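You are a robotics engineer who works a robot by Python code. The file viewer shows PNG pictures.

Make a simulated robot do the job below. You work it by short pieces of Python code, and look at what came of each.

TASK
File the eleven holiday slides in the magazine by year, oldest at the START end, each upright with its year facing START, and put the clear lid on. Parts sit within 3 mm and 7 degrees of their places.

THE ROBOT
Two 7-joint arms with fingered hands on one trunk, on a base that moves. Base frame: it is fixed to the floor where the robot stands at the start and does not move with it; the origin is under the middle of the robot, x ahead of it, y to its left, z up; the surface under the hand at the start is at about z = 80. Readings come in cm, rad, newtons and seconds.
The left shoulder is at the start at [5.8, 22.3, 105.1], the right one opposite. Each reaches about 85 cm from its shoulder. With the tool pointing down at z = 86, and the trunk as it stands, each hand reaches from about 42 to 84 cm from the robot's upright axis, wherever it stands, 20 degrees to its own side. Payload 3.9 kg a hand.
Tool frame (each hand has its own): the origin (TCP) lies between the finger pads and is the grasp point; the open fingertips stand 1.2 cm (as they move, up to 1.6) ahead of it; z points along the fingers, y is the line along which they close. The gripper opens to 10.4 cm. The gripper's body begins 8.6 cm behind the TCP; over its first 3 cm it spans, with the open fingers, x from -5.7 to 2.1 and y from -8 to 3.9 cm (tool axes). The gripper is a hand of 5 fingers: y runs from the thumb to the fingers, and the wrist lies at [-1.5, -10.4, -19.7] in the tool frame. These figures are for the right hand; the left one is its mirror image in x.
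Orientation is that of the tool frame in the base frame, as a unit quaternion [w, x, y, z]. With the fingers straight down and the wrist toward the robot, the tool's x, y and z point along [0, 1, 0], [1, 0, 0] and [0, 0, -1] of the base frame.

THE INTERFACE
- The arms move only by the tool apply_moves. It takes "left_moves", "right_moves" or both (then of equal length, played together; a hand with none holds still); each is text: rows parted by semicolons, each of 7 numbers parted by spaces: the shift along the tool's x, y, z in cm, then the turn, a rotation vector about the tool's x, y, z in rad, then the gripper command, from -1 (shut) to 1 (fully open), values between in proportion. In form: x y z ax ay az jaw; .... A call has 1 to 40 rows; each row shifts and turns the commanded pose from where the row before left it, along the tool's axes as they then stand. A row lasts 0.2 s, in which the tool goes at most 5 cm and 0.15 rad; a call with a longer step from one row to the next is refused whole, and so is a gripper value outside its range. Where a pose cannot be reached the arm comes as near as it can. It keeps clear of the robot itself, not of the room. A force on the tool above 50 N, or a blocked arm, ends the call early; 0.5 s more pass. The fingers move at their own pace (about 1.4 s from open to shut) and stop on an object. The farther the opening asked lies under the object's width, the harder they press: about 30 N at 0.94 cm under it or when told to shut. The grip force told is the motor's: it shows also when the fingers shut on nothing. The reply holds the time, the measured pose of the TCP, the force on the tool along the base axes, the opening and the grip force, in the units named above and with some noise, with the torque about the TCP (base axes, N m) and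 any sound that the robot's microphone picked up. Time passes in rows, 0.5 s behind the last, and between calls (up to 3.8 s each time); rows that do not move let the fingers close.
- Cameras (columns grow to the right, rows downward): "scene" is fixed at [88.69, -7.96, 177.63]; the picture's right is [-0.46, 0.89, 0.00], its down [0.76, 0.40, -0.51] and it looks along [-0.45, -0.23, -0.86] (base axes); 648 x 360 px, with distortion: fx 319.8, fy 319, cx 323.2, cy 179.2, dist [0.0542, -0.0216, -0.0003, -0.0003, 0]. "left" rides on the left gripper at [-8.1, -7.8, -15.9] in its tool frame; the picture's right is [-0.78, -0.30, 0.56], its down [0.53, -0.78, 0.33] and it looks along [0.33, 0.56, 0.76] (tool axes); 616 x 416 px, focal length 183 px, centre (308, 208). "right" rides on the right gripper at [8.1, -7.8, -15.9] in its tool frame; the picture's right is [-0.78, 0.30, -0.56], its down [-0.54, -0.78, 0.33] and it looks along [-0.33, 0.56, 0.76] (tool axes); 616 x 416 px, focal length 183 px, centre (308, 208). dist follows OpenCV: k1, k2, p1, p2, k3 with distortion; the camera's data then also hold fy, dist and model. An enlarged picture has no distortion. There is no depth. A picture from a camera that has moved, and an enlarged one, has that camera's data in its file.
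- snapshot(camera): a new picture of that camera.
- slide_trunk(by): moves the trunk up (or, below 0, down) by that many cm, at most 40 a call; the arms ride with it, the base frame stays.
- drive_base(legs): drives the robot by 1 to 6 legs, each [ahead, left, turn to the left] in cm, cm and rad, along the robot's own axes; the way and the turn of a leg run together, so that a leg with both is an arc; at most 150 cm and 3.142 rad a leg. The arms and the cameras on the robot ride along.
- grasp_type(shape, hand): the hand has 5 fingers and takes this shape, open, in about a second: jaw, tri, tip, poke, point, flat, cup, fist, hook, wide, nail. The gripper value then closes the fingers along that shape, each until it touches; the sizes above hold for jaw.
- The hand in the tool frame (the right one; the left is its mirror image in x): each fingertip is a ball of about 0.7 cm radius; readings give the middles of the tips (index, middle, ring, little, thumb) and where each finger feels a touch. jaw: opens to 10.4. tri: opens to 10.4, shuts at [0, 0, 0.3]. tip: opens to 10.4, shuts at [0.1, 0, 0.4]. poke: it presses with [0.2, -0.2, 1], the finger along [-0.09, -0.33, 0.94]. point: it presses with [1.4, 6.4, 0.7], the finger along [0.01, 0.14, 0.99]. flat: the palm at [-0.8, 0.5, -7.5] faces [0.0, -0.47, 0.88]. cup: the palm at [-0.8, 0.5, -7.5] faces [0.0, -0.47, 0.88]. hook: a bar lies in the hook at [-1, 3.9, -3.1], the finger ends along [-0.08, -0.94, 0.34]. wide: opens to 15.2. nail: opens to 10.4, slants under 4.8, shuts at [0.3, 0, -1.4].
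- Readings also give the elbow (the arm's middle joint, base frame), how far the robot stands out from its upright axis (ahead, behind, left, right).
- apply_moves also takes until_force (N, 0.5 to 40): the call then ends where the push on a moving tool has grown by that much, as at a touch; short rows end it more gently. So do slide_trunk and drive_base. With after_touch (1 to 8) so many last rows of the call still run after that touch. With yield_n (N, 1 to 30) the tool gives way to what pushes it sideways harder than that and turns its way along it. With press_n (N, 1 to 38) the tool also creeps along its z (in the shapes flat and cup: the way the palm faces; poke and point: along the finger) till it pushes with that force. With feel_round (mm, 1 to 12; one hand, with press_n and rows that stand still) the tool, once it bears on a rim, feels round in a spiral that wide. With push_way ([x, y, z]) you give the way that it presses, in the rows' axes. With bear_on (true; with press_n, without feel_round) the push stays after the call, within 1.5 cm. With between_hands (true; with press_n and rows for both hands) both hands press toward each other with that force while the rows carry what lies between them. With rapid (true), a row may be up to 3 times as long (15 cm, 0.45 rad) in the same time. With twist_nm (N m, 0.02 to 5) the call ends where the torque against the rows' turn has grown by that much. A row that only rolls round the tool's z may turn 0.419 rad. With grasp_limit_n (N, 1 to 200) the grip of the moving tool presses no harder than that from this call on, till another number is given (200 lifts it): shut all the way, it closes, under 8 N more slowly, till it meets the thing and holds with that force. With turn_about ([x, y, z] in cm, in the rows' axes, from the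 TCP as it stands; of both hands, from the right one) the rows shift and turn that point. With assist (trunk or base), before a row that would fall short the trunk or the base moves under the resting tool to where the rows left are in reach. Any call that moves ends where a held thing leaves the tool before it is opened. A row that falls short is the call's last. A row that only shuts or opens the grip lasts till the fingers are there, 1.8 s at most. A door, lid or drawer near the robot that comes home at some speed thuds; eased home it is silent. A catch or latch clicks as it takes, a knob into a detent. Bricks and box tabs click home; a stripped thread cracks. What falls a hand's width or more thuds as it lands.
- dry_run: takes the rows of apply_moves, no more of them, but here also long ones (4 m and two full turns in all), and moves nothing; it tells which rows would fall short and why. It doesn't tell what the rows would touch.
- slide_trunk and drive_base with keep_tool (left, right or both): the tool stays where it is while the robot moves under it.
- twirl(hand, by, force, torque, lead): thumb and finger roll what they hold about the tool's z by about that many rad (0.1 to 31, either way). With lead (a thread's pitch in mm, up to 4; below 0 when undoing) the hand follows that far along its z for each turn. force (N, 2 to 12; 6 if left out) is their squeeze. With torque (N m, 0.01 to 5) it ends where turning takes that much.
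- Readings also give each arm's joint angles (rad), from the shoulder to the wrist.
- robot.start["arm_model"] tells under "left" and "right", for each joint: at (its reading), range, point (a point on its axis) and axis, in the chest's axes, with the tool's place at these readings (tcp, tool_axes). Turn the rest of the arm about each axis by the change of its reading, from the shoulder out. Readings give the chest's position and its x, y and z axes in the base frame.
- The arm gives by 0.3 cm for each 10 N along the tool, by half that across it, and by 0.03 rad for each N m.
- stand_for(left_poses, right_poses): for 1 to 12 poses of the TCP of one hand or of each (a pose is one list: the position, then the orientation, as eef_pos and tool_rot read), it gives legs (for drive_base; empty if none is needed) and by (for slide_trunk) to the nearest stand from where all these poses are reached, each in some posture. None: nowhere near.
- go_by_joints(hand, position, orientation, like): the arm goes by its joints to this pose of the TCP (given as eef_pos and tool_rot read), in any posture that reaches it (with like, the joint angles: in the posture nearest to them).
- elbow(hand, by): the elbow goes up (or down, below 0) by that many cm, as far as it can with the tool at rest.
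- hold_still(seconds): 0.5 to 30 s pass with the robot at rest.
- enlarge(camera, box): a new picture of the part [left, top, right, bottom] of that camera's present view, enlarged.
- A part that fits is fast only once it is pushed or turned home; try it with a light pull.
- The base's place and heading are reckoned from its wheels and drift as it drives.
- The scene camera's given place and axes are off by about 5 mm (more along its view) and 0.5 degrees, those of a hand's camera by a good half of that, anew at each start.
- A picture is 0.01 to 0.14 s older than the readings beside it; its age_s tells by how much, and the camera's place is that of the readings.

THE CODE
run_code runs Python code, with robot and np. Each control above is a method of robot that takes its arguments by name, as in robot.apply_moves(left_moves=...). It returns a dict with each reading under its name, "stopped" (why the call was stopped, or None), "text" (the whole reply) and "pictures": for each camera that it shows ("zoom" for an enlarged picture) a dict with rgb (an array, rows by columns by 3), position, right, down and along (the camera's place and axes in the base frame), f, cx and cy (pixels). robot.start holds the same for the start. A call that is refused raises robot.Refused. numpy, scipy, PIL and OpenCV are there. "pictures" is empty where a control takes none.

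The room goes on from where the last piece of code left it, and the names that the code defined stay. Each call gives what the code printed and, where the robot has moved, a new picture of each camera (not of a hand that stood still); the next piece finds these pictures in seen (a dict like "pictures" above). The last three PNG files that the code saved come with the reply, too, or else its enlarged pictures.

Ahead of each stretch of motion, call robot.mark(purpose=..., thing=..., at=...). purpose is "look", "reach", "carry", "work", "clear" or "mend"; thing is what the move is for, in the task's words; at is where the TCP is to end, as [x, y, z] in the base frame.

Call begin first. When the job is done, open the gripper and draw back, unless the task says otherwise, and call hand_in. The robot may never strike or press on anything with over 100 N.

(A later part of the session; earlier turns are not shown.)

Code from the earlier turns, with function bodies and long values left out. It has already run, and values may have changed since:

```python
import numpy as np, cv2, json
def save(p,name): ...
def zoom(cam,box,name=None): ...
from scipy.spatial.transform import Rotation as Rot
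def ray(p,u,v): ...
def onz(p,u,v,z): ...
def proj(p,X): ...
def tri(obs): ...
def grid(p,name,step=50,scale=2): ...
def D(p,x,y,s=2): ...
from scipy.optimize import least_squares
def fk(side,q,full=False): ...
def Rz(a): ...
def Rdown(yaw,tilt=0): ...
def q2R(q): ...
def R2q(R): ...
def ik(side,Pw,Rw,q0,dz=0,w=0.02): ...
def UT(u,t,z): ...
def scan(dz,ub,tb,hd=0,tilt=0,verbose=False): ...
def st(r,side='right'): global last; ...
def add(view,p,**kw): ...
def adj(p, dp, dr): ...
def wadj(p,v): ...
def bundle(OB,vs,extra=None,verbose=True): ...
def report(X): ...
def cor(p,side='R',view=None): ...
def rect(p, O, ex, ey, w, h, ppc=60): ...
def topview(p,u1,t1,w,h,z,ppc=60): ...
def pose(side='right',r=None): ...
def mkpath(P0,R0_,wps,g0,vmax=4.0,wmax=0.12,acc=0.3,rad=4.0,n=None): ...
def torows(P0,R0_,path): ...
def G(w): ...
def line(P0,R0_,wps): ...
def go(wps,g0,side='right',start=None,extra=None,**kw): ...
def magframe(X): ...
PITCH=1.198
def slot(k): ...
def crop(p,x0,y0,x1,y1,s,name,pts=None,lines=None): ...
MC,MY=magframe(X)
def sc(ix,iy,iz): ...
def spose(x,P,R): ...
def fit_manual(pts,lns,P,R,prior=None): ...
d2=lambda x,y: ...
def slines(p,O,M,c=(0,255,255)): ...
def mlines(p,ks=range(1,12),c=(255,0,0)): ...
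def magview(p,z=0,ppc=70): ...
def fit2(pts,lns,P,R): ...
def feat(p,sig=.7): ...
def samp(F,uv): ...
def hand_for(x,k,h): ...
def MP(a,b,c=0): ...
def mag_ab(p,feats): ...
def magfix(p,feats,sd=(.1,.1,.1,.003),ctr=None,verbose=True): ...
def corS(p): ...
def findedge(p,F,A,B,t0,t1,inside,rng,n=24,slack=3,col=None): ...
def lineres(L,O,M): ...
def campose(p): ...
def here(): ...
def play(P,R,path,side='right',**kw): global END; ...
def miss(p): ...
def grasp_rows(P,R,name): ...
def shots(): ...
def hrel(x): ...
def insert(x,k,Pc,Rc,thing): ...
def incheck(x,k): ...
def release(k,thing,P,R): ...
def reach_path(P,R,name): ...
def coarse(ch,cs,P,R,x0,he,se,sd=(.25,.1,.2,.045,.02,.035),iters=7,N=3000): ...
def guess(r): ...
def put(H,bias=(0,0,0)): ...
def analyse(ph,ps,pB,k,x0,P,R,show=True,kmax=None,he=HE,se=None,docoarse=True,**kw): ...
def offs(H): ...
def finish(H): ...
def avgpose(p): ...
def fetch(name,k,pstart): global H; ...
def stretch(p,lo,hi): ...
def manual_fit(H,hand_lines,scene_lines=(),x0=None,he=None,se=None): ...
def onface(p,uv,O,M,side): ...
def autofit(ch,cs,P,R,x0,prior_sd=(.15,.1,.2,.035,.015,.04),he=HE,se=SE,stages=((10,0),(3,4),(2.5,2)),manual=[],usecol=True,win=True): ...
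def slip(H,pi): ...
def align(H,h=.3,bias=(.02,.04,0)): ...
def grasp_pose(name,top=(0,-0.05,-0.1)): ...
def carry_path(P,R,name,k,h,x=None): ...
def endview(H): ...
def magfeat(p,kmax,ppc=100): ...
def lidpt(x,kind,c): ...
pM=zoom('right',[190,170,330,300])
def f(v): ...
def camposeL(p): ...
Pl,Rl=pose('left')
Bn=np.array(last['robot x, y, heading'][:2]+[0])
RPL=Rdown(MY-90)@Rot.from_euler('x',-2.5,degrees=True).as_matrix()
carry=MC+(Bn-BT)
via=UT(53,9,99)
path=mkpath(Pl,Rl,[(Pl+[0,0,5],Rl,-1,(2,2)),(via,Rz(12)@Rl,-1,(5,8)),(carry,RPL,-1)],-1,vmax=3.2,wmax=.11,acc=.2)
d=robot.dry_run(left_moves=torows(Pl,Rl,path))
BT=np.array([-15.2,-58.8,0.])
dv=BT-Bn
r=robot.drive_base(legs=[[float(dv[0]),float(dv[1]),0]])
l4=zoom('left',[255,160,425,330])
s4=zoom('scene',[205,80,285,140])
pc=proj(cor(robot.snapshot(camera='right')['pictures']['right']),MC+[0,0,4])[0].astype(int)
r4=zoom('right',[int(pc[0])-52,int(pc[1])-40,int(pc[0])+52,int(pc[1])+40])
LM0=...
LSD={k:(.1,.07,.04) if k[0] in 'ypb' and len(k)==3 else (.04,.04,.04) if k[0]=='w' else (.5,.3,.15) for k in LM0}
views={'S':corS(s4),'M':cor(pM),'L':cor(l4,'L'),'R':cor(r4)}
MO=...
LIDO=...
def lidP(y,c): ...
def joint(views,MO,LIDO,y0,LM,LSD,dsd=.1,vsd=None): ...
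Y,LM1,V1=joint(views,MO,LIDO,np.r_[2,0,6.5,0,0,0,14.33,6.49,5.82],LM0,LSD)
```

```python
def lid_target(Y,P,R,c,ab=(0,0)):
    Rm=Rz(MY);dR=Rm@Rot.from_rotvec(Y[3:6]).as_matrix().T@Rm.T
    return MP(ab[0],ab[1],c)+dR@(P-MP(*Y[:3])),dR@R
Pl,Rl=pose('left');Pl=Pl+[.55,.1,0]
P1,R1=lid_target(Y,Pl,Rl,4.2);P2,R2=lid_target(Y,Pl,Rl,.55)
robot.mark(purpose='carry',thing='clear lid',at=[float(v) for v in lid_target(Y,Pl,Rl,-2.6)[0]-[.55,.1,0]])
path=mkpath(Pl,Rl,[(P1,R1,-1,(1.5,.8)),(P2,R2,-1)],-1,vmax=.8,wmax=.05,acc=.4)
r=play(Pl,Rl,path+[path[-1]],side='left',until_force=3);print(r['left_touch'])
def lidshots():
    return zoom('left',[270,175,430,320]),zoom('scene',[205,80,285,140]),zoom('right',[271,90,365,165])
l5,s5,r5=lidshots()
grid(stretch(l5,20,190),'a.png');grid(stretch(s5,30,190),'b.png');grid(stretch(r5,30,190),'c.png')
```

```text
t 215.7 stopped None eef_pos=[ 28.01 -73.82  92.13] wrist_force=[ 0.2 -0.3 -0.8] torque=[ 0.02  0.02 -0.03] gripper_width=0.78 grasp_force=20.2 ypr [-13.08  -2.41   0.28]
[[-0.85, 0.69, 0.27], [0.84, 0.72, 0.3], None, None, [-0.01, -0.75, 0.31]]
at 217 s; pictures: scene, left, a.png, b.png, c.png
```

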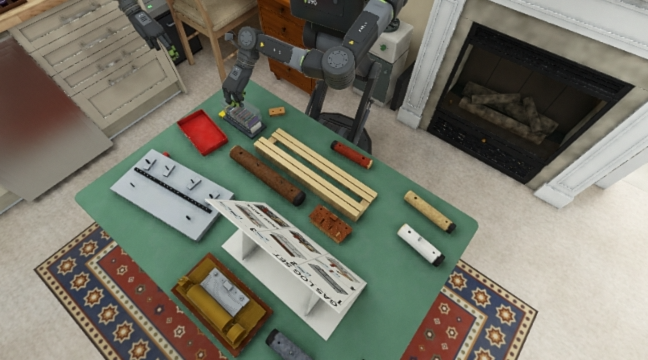

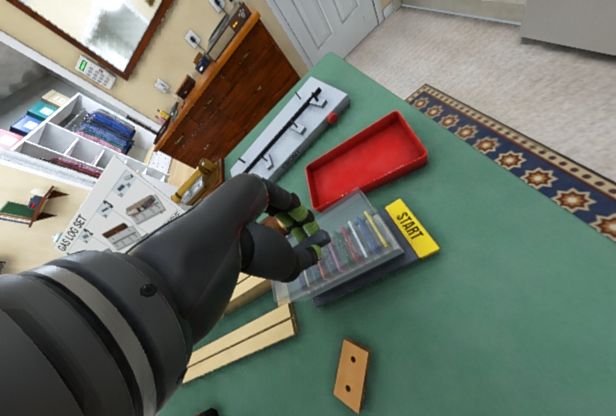

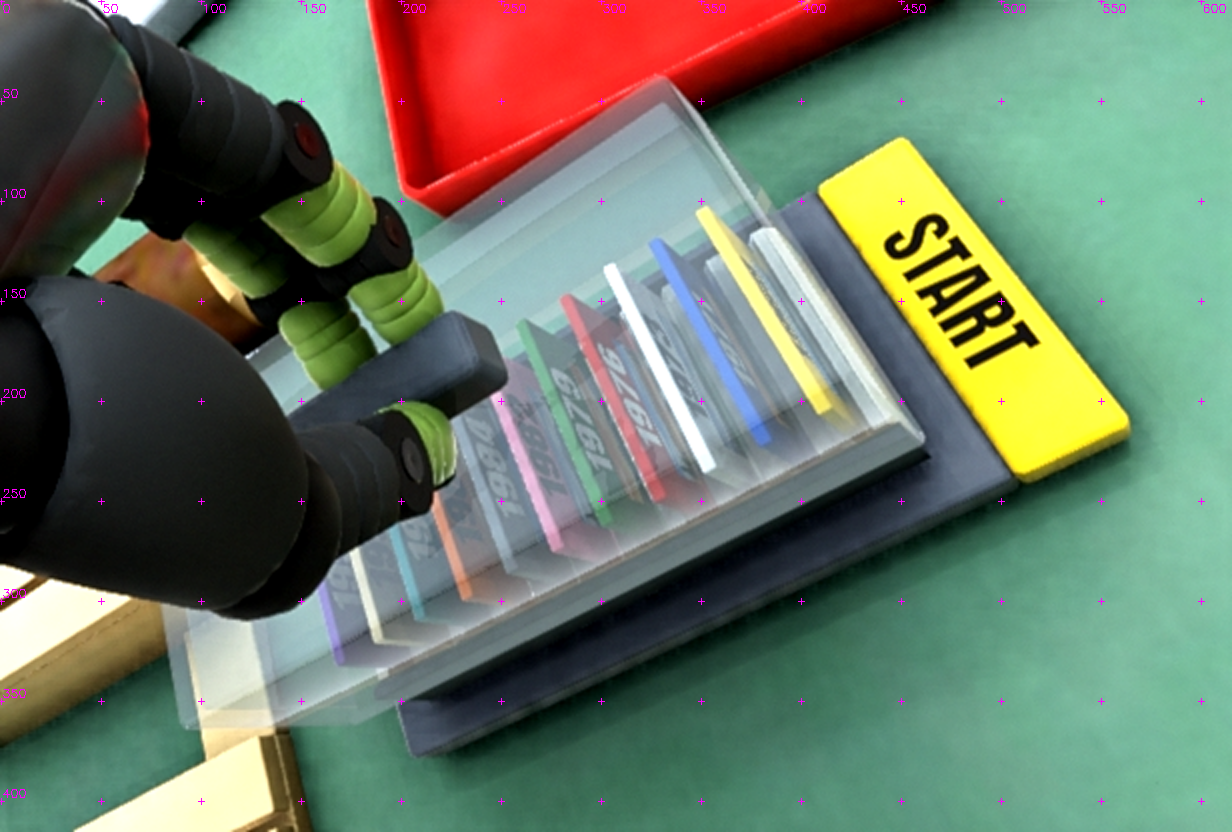

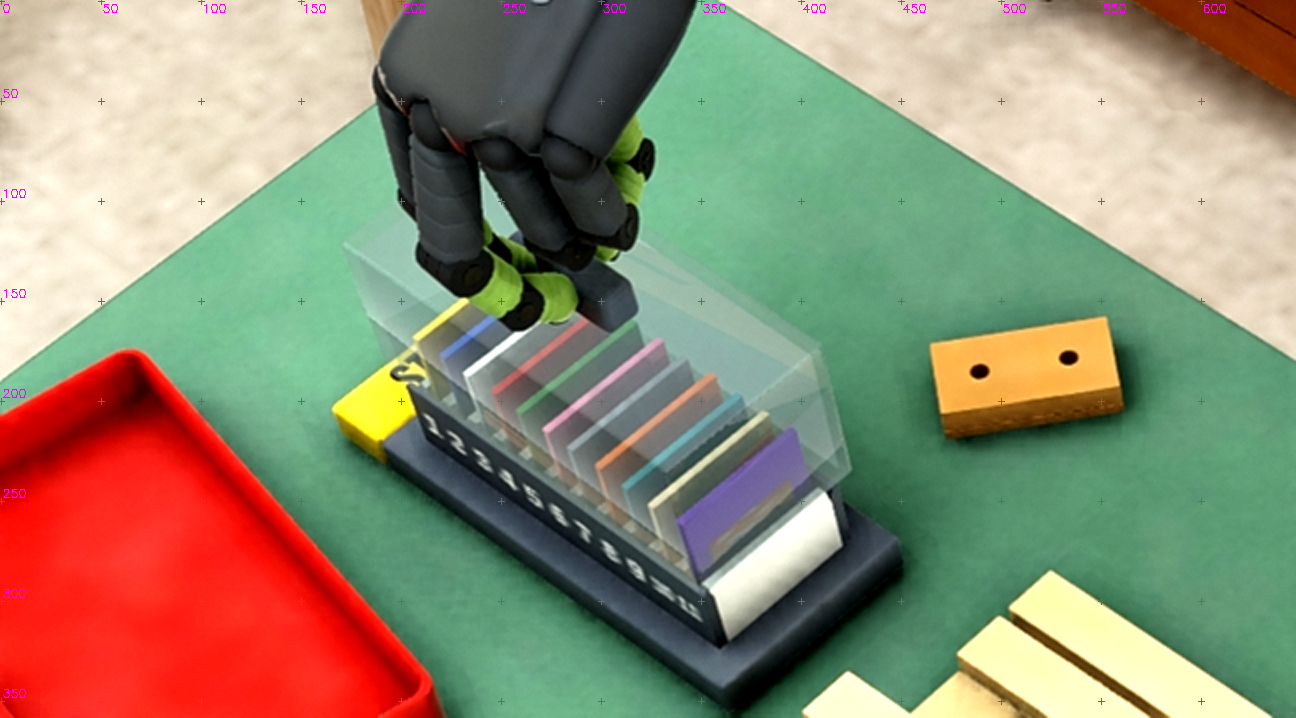

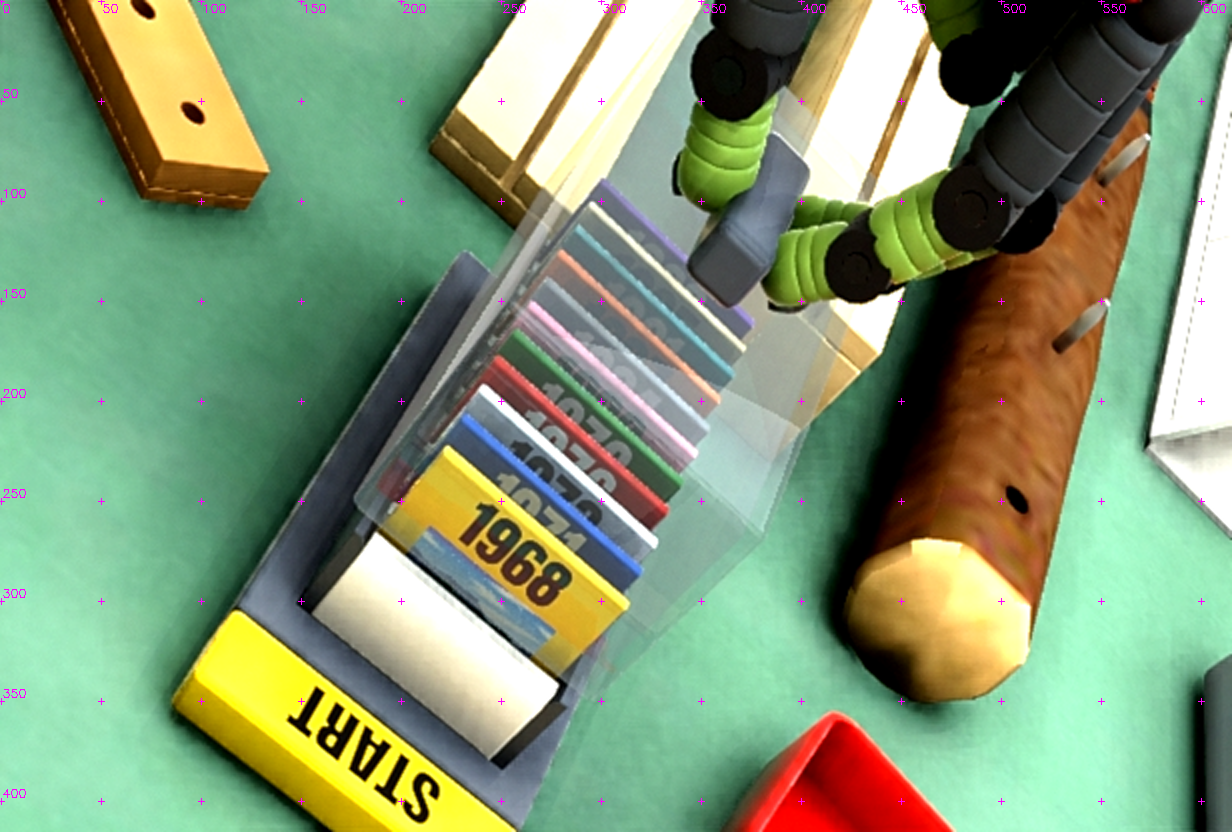

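```python
views={'S':corS(s5),'M':cor(pM),'L':cor(l5,'L'),'R':cor(r5)}
MO['L']=dict(y_f=(703,209),y_n=(824,412),b_f=(656,241),b_n=(764,444),p_n=(340,663),pl_f=(906,136),w_nE=(374,690),bs_nE=(411,754))
MO['R']=dict(y_n=(446,449),y_f=(627,603),p_n=(604,181),p_f=(751,325),b_n=(464,416),b_f=(639,572),w_nS=(358,530),w_fS=(567,696),bs_nE=(468,251))
MO['M']={k:v for k,v in MO['M'].items() if k not in('pl_n','w_nS')}
LIDO={'L':[((-1,-1,1),663,73),((-1,1,0),925,440),((1,1,1),183,727),((1,1,0),352,726)],
'S':[((-1,-1,1),342,244),((1,1,1),820,343),((1,1,0),852,470),((1,-1,0),698,592),((-1,-1,0),390,376)],
'R':[((-1,-1,1),762,535),((-1,-1,0),575,708),((-1,1,0),354,500)]}
Y5,LM5,V5=joint(views,MO,LIDO,np.r_[0,0,.55,0,0,0,14.34,6.5,5.8],LM0,LSD)
def boxlines(p,Y,col=(255,0,255)):
    L=[]
    for z in(0,1):
        c=[(-1,-1,z),(1,-1,z),(1,1,z),(-1,1,z)]
        for i in range(4): L.append((*proj(p,np.array([lidP(Y,c[i]),lidP(Y,c[(i+1)%4])])),col))
    for a in(-1,1):
        for b in(-1,1): L.append((*proj(p,np.array([lidP(Y,(a,b,0)),lidP(Y,(a,b,1))])),col))
    return L
def tiles(p,Y,name,lo,hi,corners,hw=22,s=7):
    top=[];bot=[]
    for c in corners:
        u=proj(p,lidP(Y,c))[0].astype(int);x0,y0=max(u[0]-hw,0),max(u[1]-hw,0)
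        w=[(*proj(p,np.array([MP(a*6.87,b*2.95,0),MP(a2*6.87,b2*2.95,0)])),(0,255,255)) for a,b,a2,b2 in[(-1,-1,1,-1),(1,-1,1,1),(1,1,-1,1),(-1,1,-1,-1)]]
        top.append(crop(stretch(p,lo,hi),x0,y0,x0+2*hw,y0+2*hw,s,None));bot.append(crop(stretch(p,lo,hi),x0,y0,x0+2*hw,y0+2*hw,s,None,lines=boxlines(p,Y)+w))
    save(np.vstack([np.hstack(top),np.hstack(bot)]),name)
C4=[(-1,-1,0),(1,-1,0),(1,1,0),(-1,1,0)]
tiles(wadj(views['L'],V5['L']),Y5,'a.png',30,180,[(-1,-1,0),(1,1,0),(-1,1,0),(-1,-1,1)])
tiles(views['S'],Y5,'b.png',40,180,[(-1,-1,0),(1,-1,0),(1,1,0),(-1,-1,1)])
tiles(wadj(views['R'],V5['R']),Y5,'c.png',40,190,[(-1,-1,0),(1,1,0),(-1,1,0),(-1,-1,1)])
```

```text
L mag res [ 0.1 -0.1 -0.4 -0.4  0.2 -0.5  0.4 -0.2 -0.6 -0.7 -0.3 -0.   0.8  2.5 -0.3  0.8]
S mag res [-0.8  1.   0.6  0.9  0.   0.4  0.2 -0.5 -0.4  0.6  0.3  0.3  0.3 -0.1  0.5  0.3  0.8  1.5  0.3  0.6 -1.9  0.1]
R mag res [ 0.5 -0.8 -0.2  0.  -0.4  0.2  0.4  0.1  0.1 -0.5 -0.1 -0.3 -0.3 -0.4  0.1  2.6 -0.7  0.2]
M mag res [-1.5  1.  -0.3 -0.7 -0.2 -0.1 -0.2  0.1  0.6  0.2  0.  -0.5 -0.1  0.3  0.8  0.1  0.7 -0.3]
L lid res [-0.1  0.8  0.   1.1 -0.7 -0.4  1.4 -1.6]
S lid res [-1.  -0.   0.1 -0.7 -0.1 -0.4  2.7  1.   0.2 -1.4]
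R lid res [-0.   1.1  6.6 -3.3 -0.8  1.1]
M [-0.035 -0.044 -0.003] [ 0.012 -0.001 -0.043]
L [0.609 0.083 0.017] [0.089 0.153 0.419]
R [ 0.625 -0.221  0.233] [-0.107 -0.042  0.45 ]
lid rim centre (a,b,c) [0.022 0.129 0.664] rot [0.144 0.149 0.197] dims [14.396  6.518  5.802]
at 217 s; pictures: a.png, b.png, c.png
```

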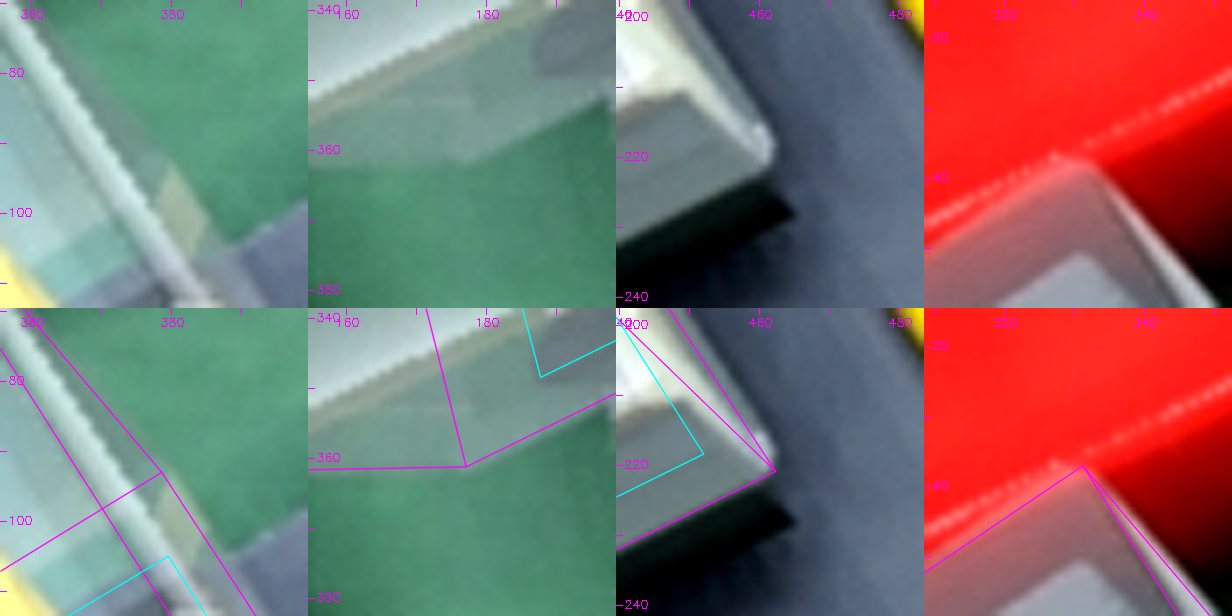

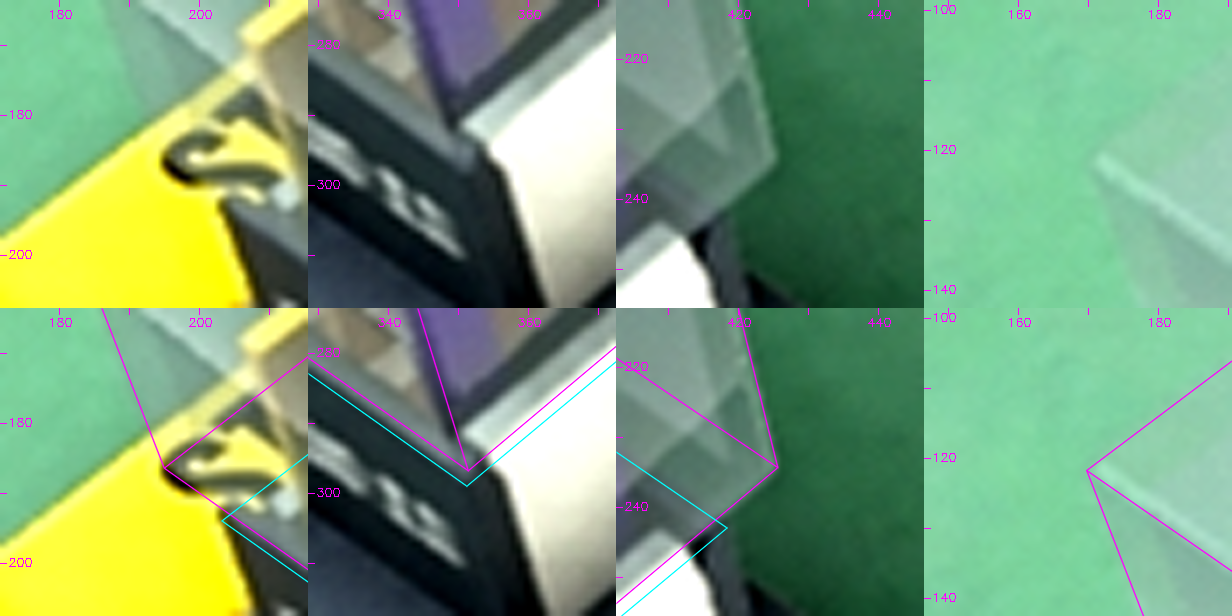

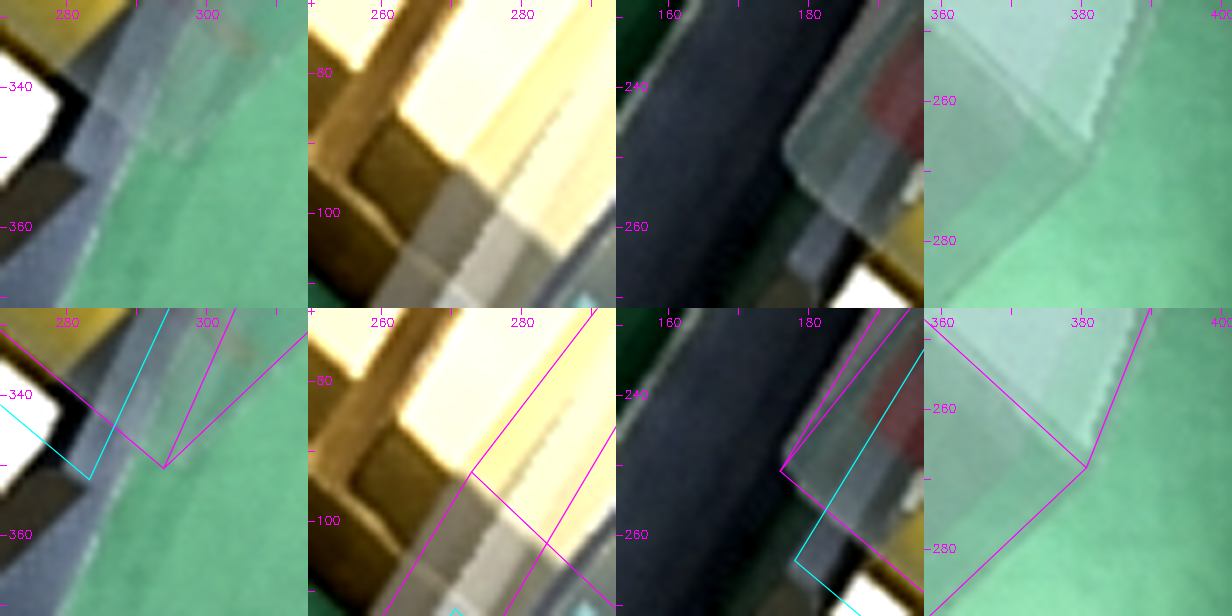

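```python
LIDO['R'][1]=((-1,-1,0),591,702)
Y5,LM5,V5=joint(views,MO,LIDO,np.r_[0,0,.55,0,0,0,14.34,6.5,5.8],LM0,LSD)
Pl,Rl=pose('left');Pl=Pl+[.55,.1,0]
path=[lid_target(Y5,Pl,Rl,c)+(-1,) for c in(.45,.25,.08,-.1,-.3,-.6,-1.0,-1.4,-1.8,-2.1,-2.3,-2.45,-2.6,-2.72)]
r=play(Pl,Rl,path,side='left',until_force=3.5);print(r['text'].splitlines()[0:1],r['left_touch']);print([l for l in r['text'].splitlines() if 'sound' in l or 'click' in l or 'stop' in l or 'hear' in l])
l6,s6_,r6=lidshots()
grid(stretch(l6,20,190),'a.png');grid(stretch(s6_,30,190),'b.png');grid(stretch(r6,30,190),'c.png')
```

```text
L mag res [ 0.1 -0.1 -0.3 -0.4  0.3 -0.5  0.5 -0.3 -0.6 -0.8 -0.2 -0.   0.8  2.4 -0.3  0.8]
S mag res [-0.8  1.1  0.6  1.   0.   0.5  0.2 -0.5 -0.4  0.7  0.3  0.3  0.3 -0.1  0.5  0.3  0.8  1.5  0.3  0.6 -1.9  0.1]
R mag res [ 0.6 -0.8 -0.1 -0.  -0.4  0.2  0.3 -0.   0.2 -0.5  0.  -0.4 -0.2 -0.4  0.2  2.6 -0.7  0.3]
M mag res [-1.6  1.  -0.3 -0.7 -0.2 -0.1 -0.2  0.1  0.5  0.2  0.  -0.5  0.   0.3  0.8  0.1  0.7 -0.3]
L lid res [-0.1  0.6 -0.4  1.1 -0.3 -0.1  0.8 -1.9]
S lid res [-1.  -0.1  0.4 -0.8 -0.3 -0.6  1.9  0.7 -0.3 -1.5]
R lid res [ 0.2  0.7  0.3 -0.8 -0.2  0.8]
M [-0.032 -0.04  -0.006] [ 0.013 -0.003 -0.041]
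L [0.598 0.09  0.009] [0.084 0.112 0.439]
R [ 0.617 -0.237  0.258] [-0.101  0.012  0.414]
lid rim centre (a,b,c) [0.035 0.102 0.709] rot [-0.223  0.069  0.153] dims [14.385  6.551  5.756]
t 223.0 stopped stopped in row 14 (left hand): the force on the tool changed by as much as was asked; the commanded pose now lies on the row's line, as far along as the tool got eef_pos=[ 28.15 -73.88  88.89] wrist_force=[-1.2 -1.6 -0.9] torque=[ 0.    0.03 -0.03] gripper_width=0.82 grasp_force=20.2 ypr [-13.08  -2.41   0.28]
['clock: 223.0'] [[-0.94, 0.7, 0.26], [0.79, 0.7, 0.43], None, None, [0.0, -0.65, 0.33]]
["stopped in row 14 (left hand): the force on the tool changed by as much as was asked; the commanded pose now lies on the row's line, as far along as the tool got"]
at 225 s; pictures: scene, left, a.png, b.png, c.png
```

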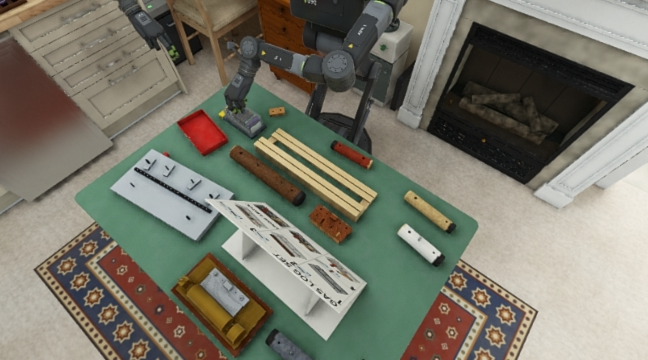

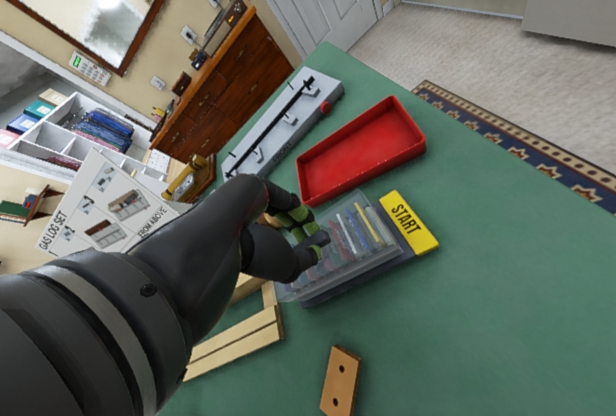

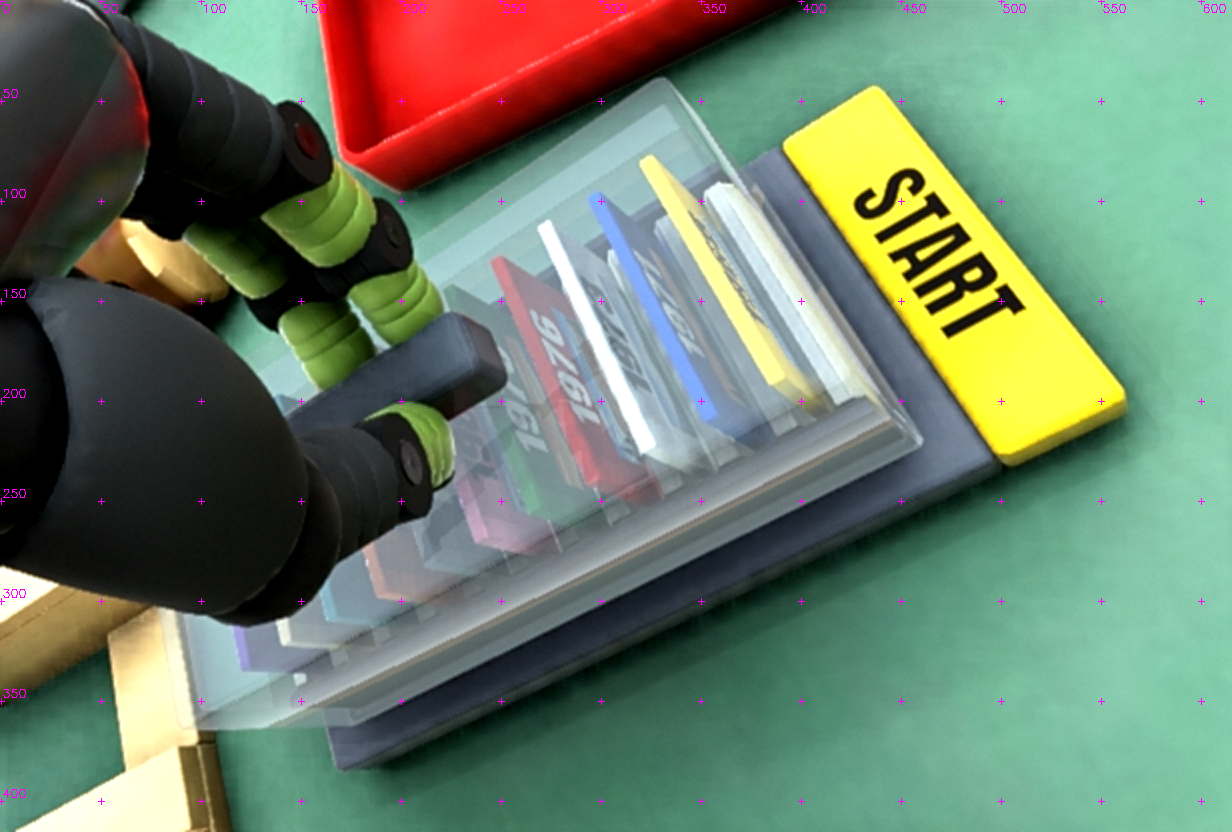

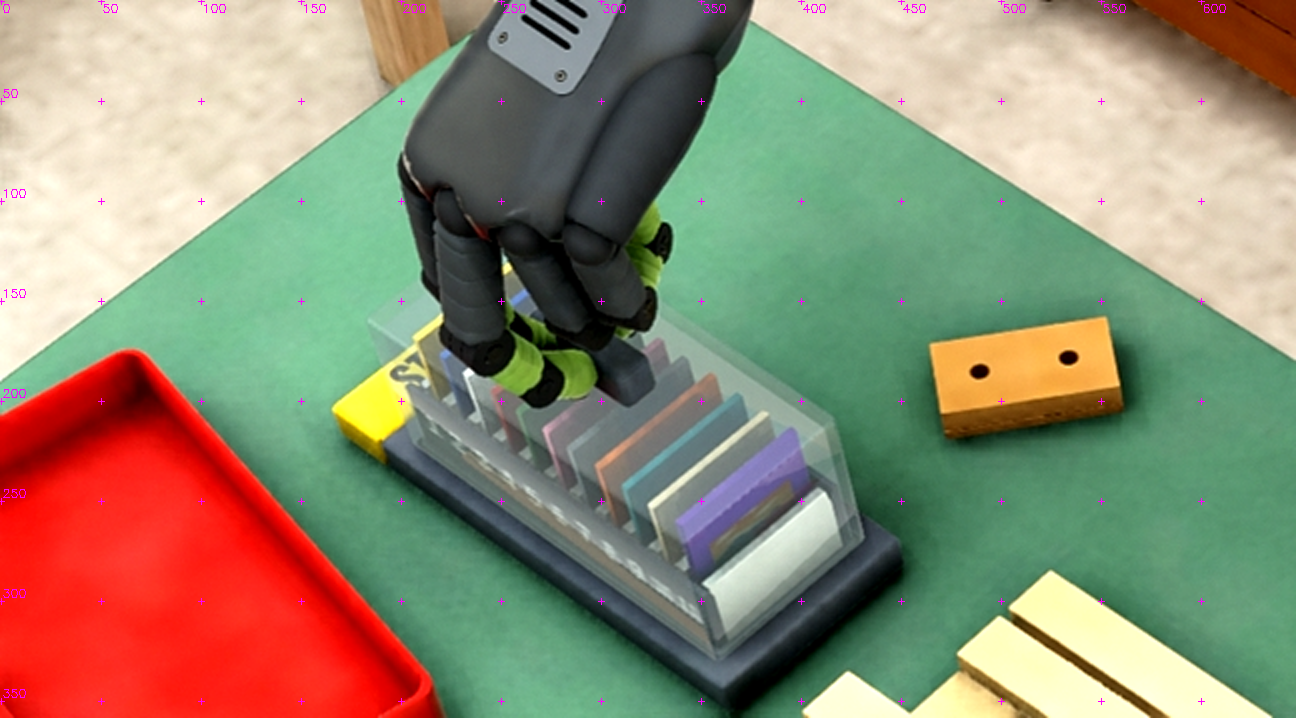

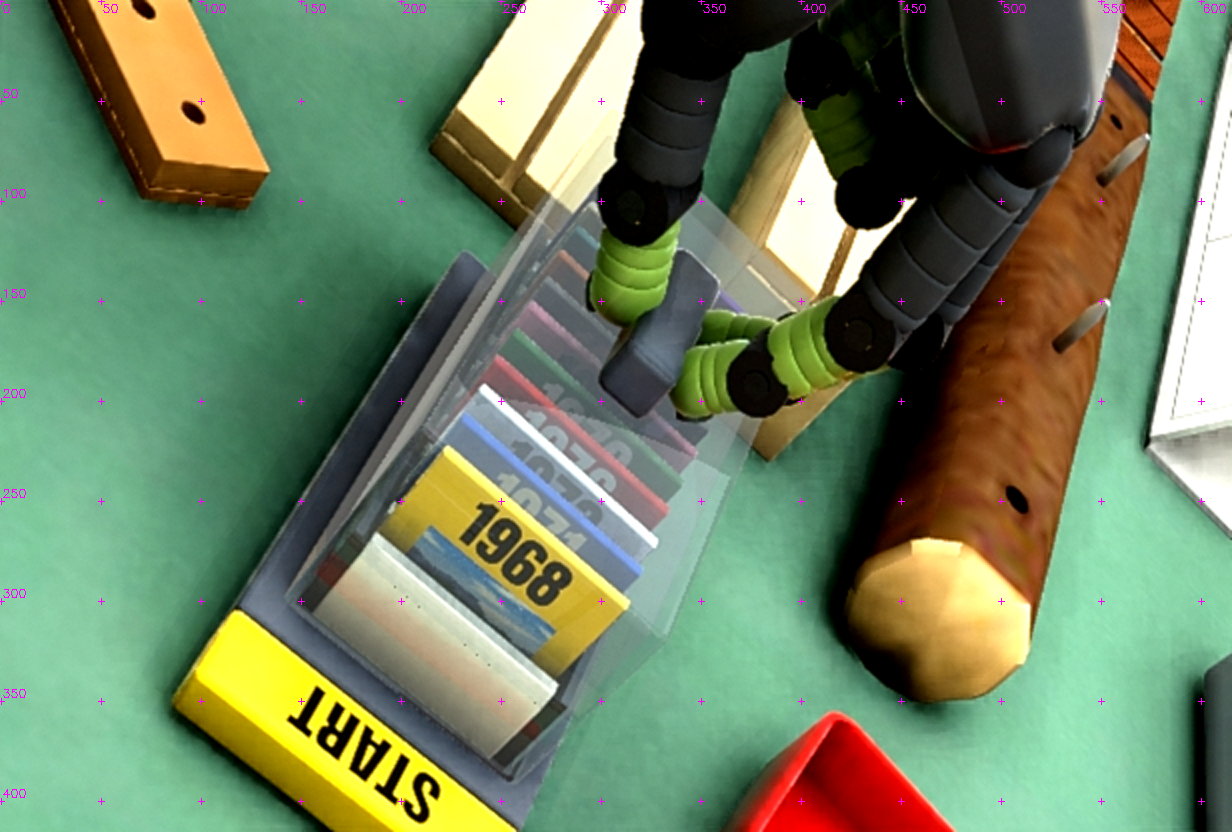

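```python
views={'S':corS(s6_),'M':cor(pM),'L':cor(l6,'L'),'R':cor(r6)}
MO['L']=dict(y_f=(647,157),y_n=(777,385),b_f=(596,194),b_n=(708,417),p_n=(245,669),pl_f=(877,84),bs_nE=(336,768))
LIDO={'L':[((-1,-1,1),663,75),((-1,1,0),924,442),((1,1,1),185,728),((1,1,0),352,727)],
'S':[((-1,-1,1),365,320),((1,1,1),832,417),((1,1,0),865,537),((1,-1,0),716,660)],
'R':[((-1,-1,1),666,640),((-1,-1,0),510,785),((-1,1,0),283,596)]}
Y6,LM6,V6=joint(views,MO,LIDO,np.r_[0,0,-2.5,0,0,0,14.37,6.52,5.8],LM0,LSD)
print('base top',LM6['bs_nE'],LM6['pl_f'])
Pl,Rl=pose('left');z0=Pl[2]
robot.mark(purpose='work',thing='clear lid',at=[float(v) for v in Pl])
r=robot.apply_moves(left_moves='; '.join(['0 0 0 0 0 0 -1']*6),press_n=10,push_way=[float(v) for v in Rl.T@[0,0,-1]]);st(r,'left')
print([l for l in r['text'].splitlines() if not l.startswith(('right','chest','stands','trunk','left_joint','left_elbow'))])
l7,s7_,r7=lidshots();save(np.hstack([s6_['rgb'][100:359,150:480],s7_['rgb'][100:359,150:480]]).repeat(2,0).repeat(2,1),'a.png')
```

```text
L mag res [-0.   0.4 -0.6 -1.4 -0.1  0.   0.8  0.3 -0.2 -0.6 -0.2 -0.   0.2  0.9]
S mag res [-1.1  0.8  0.9  0.8 -0.   0.5  0.3 -0.4 -0.7  0.4  0.1  0.4  0.2 -0.1  0.5  0.3  0.8  1.5  0.7  0.4 -2.   0.3]
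R mag res [ 0.1 -1.1 -0.1  0.2 -0.4  0.1  0.2 -0.   0.4 -0.3  0.  -0.1 -0.3 -0.4  0.1  2.7 -0.4  0.1]
M mag res [-2.   0.7 -0.3 -0.4  0.  -0.2 -0.1  0.1  0.9  0.2 -0.  -0.2 -0.   0.2  0.  -0.   1.3 -0.4]
L lid res [-0.1  0.3  0.6  0.8 -1.  -0.   0.9 -0.9]
S lid res [-0.5  0.2  0.5 -0.3 -0.7 -0.4  0.8  0.3]
R lid res [-0.3  0.2  0.6 -0.6  0.4  0.6]
M [-0.038 -0.055  0.014] [ 0.022  0.002 -0.045]
L [0.486 0.044 0.033] [0.049 0.183 0.113]
R [ 0.575 -0.196  0.203] [-0.058 -0.049  0.369]
lid rim centre (a,b,c) [-0.023 -0.014 -2.497] rot [0.375 0.069 0.006] dims [14.38   6.552  5.718]
base top [ 8.073  3.942 -2.639] [-10.547  -3.961  -2.631]
t 226.8 stopped None eef_pos=[ 28.25 -73.98  88.79] wrist_force=[-1.1  0.3  9.5] torque=[0.   0.01 0.01] gripper_width=0.87 grasp_force=20.3 ypr [-12.92  -2.74   0.31]
['clock: 226.8', 'left_eef_pos: [28.25, -73.98, 88.79]', 'left_tool_rot: [0.017, 0.782, 0.623, 0.017]', 'left_wrist_force: [-1.1, 0.3, 9.5]', 'left_mean force: [-0.92, 0.19, 7.84]', 'left_torque: [0.0, 0.01, 0.01]', 'left_gripper_width: 0.87', 'left_grasp_force: 20.3', 'left_shape: tri', 'left_fingertips: [[-0.86, 1.11, 0.24], [0.83, 1.1, 0.38], [2.58, -0.45, -6.58], [3.69, -0.63, -7.2], [-0.01, -1.16, 0.34]]', 'left_touch: [[-0.95, 0.69, 0.35], [0.82, 0.68, 0.39], -, -, [-0.04, -0.66, 0.28]]', "left joints allow a turn about the tool's z of: [2.443, -0.873]", 'robot x, y, heading: [-14.69, -57.83, -0.005]']
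at 229 s; pictures: scene, a.png
```

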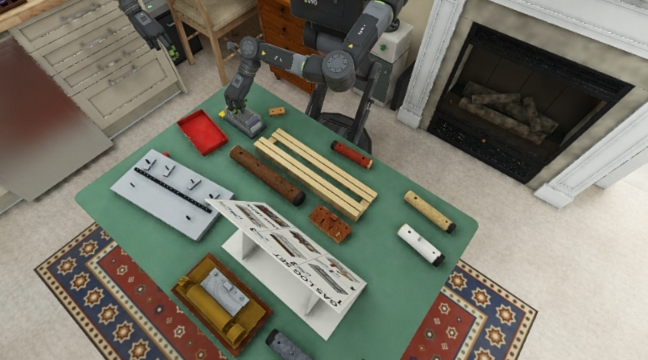

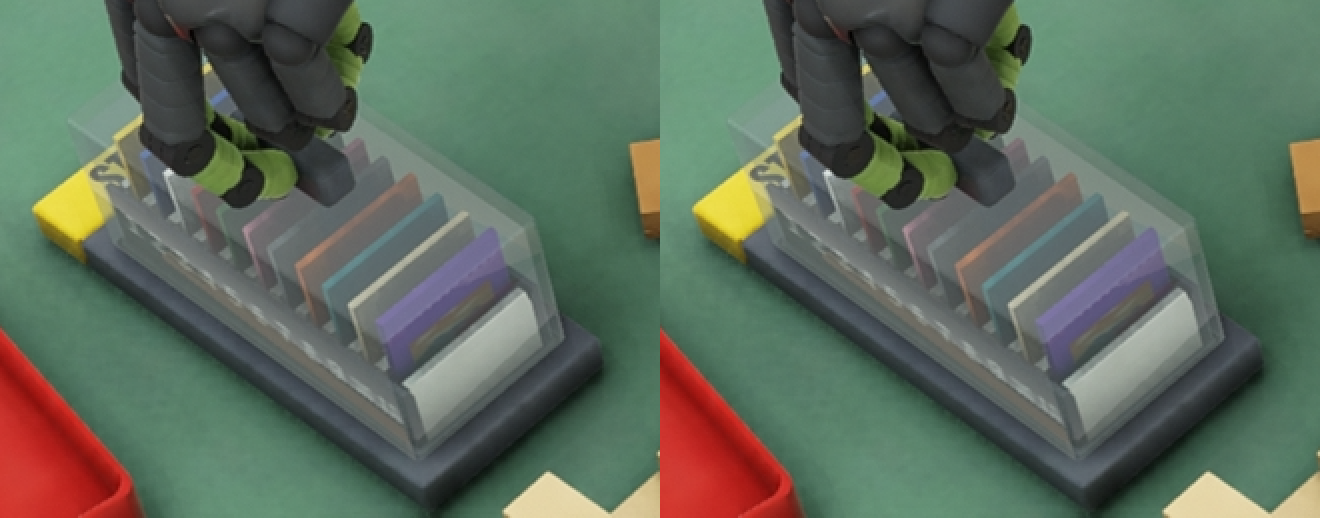

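```python
Pl,Rl=pose('left')
end=Pl+np.array([-5,9,15.])
robot.mark(purpose='clear',thing='clear lid',at=[float(v) for v in end])
P0=Pl+[0,0,.2]
path=[(P0,Rl,-1),(P0,Rl,G(3.5))]+mkpath(P0,Rl,[(P0+[0,0,6],Rl,G(6),(3,4)),(end,Rl,1)],G(3.5),vmax=3,acc=.25)
r=play(Pl,Rl,path+[path[-1]]*2,side='left');print([l for l in r['text'].splitlines() if not l.startswith(('right','chest','stands','trunk','left_joint','left_elbow'))])
sZ=zoom('scene',[205,80,285,140]);grid(sZ,'a.png')
rZ=zoom('right',[271,90,365,175]);grid(rZ,'b.png')
pl_=robot.snapshot(camera='left')['pictures']['left'];c=proj(pl_,MC)[0].astype(int)
lZ=zoom('left',[int(c[0])-75,int(c[1])-55,int(c[0])+75,int(c[1])+55]);grid(lZ,'c.png')
```

```text
t 233.3 stopped None eef_pos=[ 23.31 -64.92 103.33] wrist_force=[0.4 0.3 0.1] torque=[ 0.    0.04 -0.02] gripper_width=10.3 grasp_force=0.1 ypr [-13.17  -2.51   0.21]
['clock: 233.3', 'left_eef_pos: [23.31, -64.92, 103.33]', 'left_tool_rot: [0.016, 0.783, 0.621, 0.015]', 'left_wrist_force: [0.4, 0.3, 0.1]', 'left_mean force: [-0.04, 0.01, -0.32]', 'left_torque: [0.0, 0.04, -0.02]', 'left_gripper_width: 10.3', 'left_grasp_force: 0.1', 'left_shape: tri', 'left_fingertips: [[-0.88, 5.71, 0.29], [0.88, 5.93, 0.36], [2.51, -0.68, -5.54], [3.61, -0.74, -6.18], [0.0, -5.89, 0.18]]', "left joints allow a turn about the tool's z of: [4.189, -1.745]", 'robot x, y, heading: [-14.69, -57.83, -0.005]']
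at 237 s; pictures: scene, left, a.png, b.png, c.png
```

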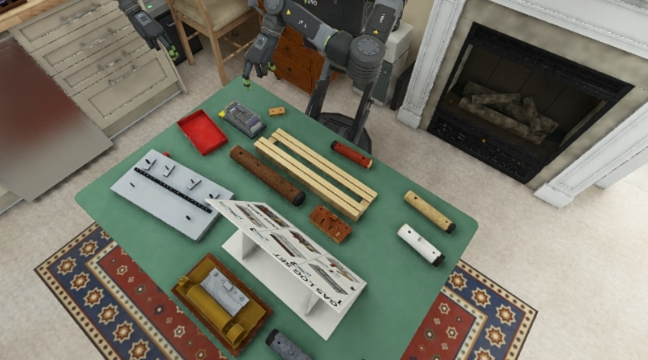

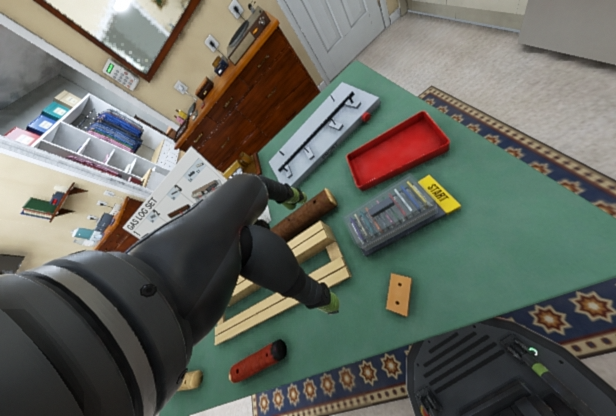

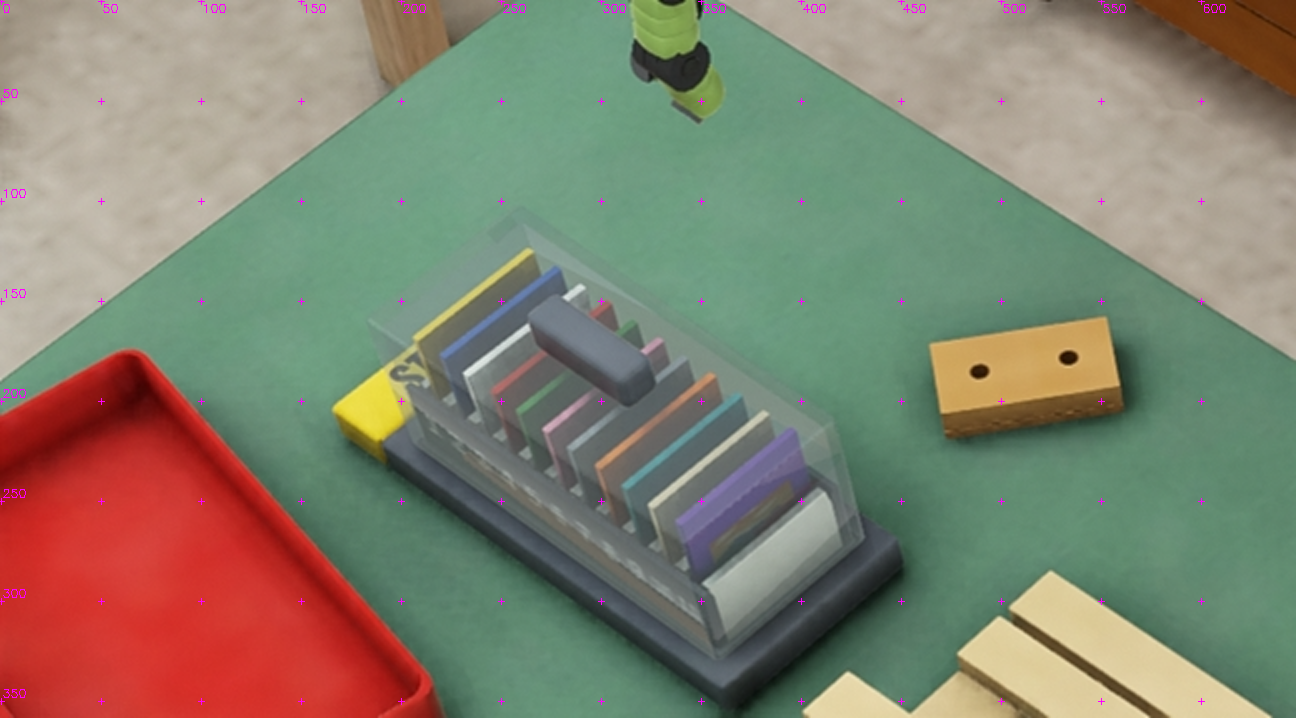

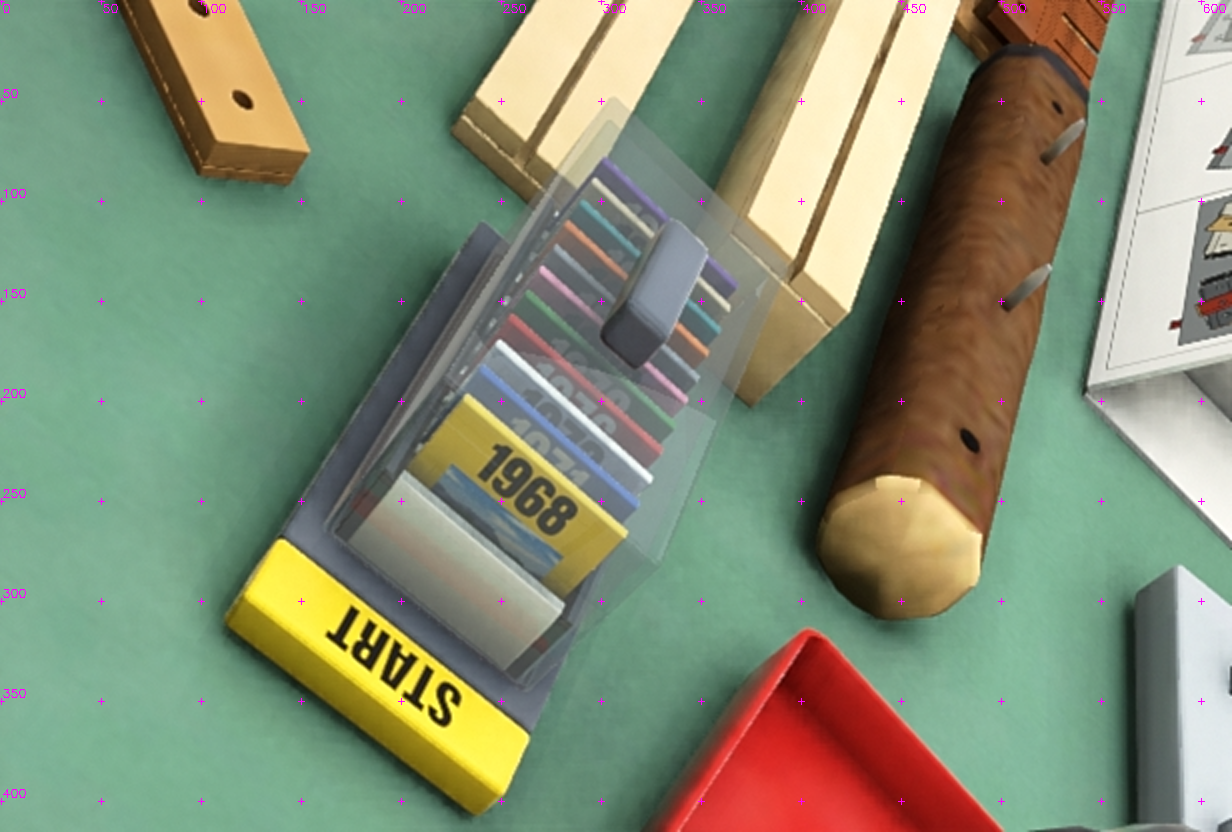

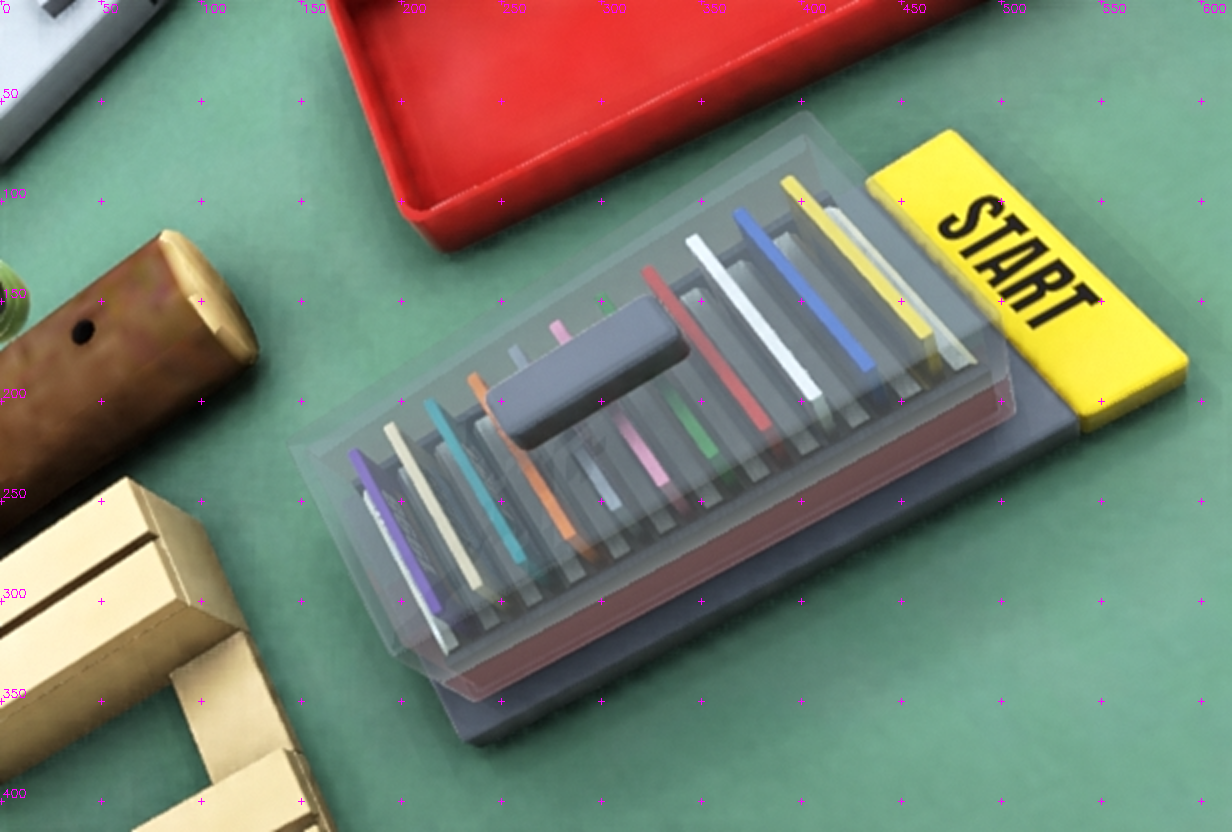

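```python
a=robot.start['pictures']['scene']['rgb'];b=robot.snapshot(camera='scene')['pictures']['scene']['rgb']
a=a.astype(np.float32);b=b.astype(np.float32);b*=np.median(a)/np.median(b)
d=np.clip(np.abs(cv2.GaussianBlur(a-b,(0,0),.8)).max(2)*4,0,255).astype(np.uint8)
save(cv2.resize(d,None,fx=2,fy=2),'a.png')
print(last['left_gripper_width'],last['right_gripper_width'],last['right_eef_pos'])
```

```text
10.3 9.72 [22.48, -108.49, 97.33]
at 239 s; pictures: a.png
```

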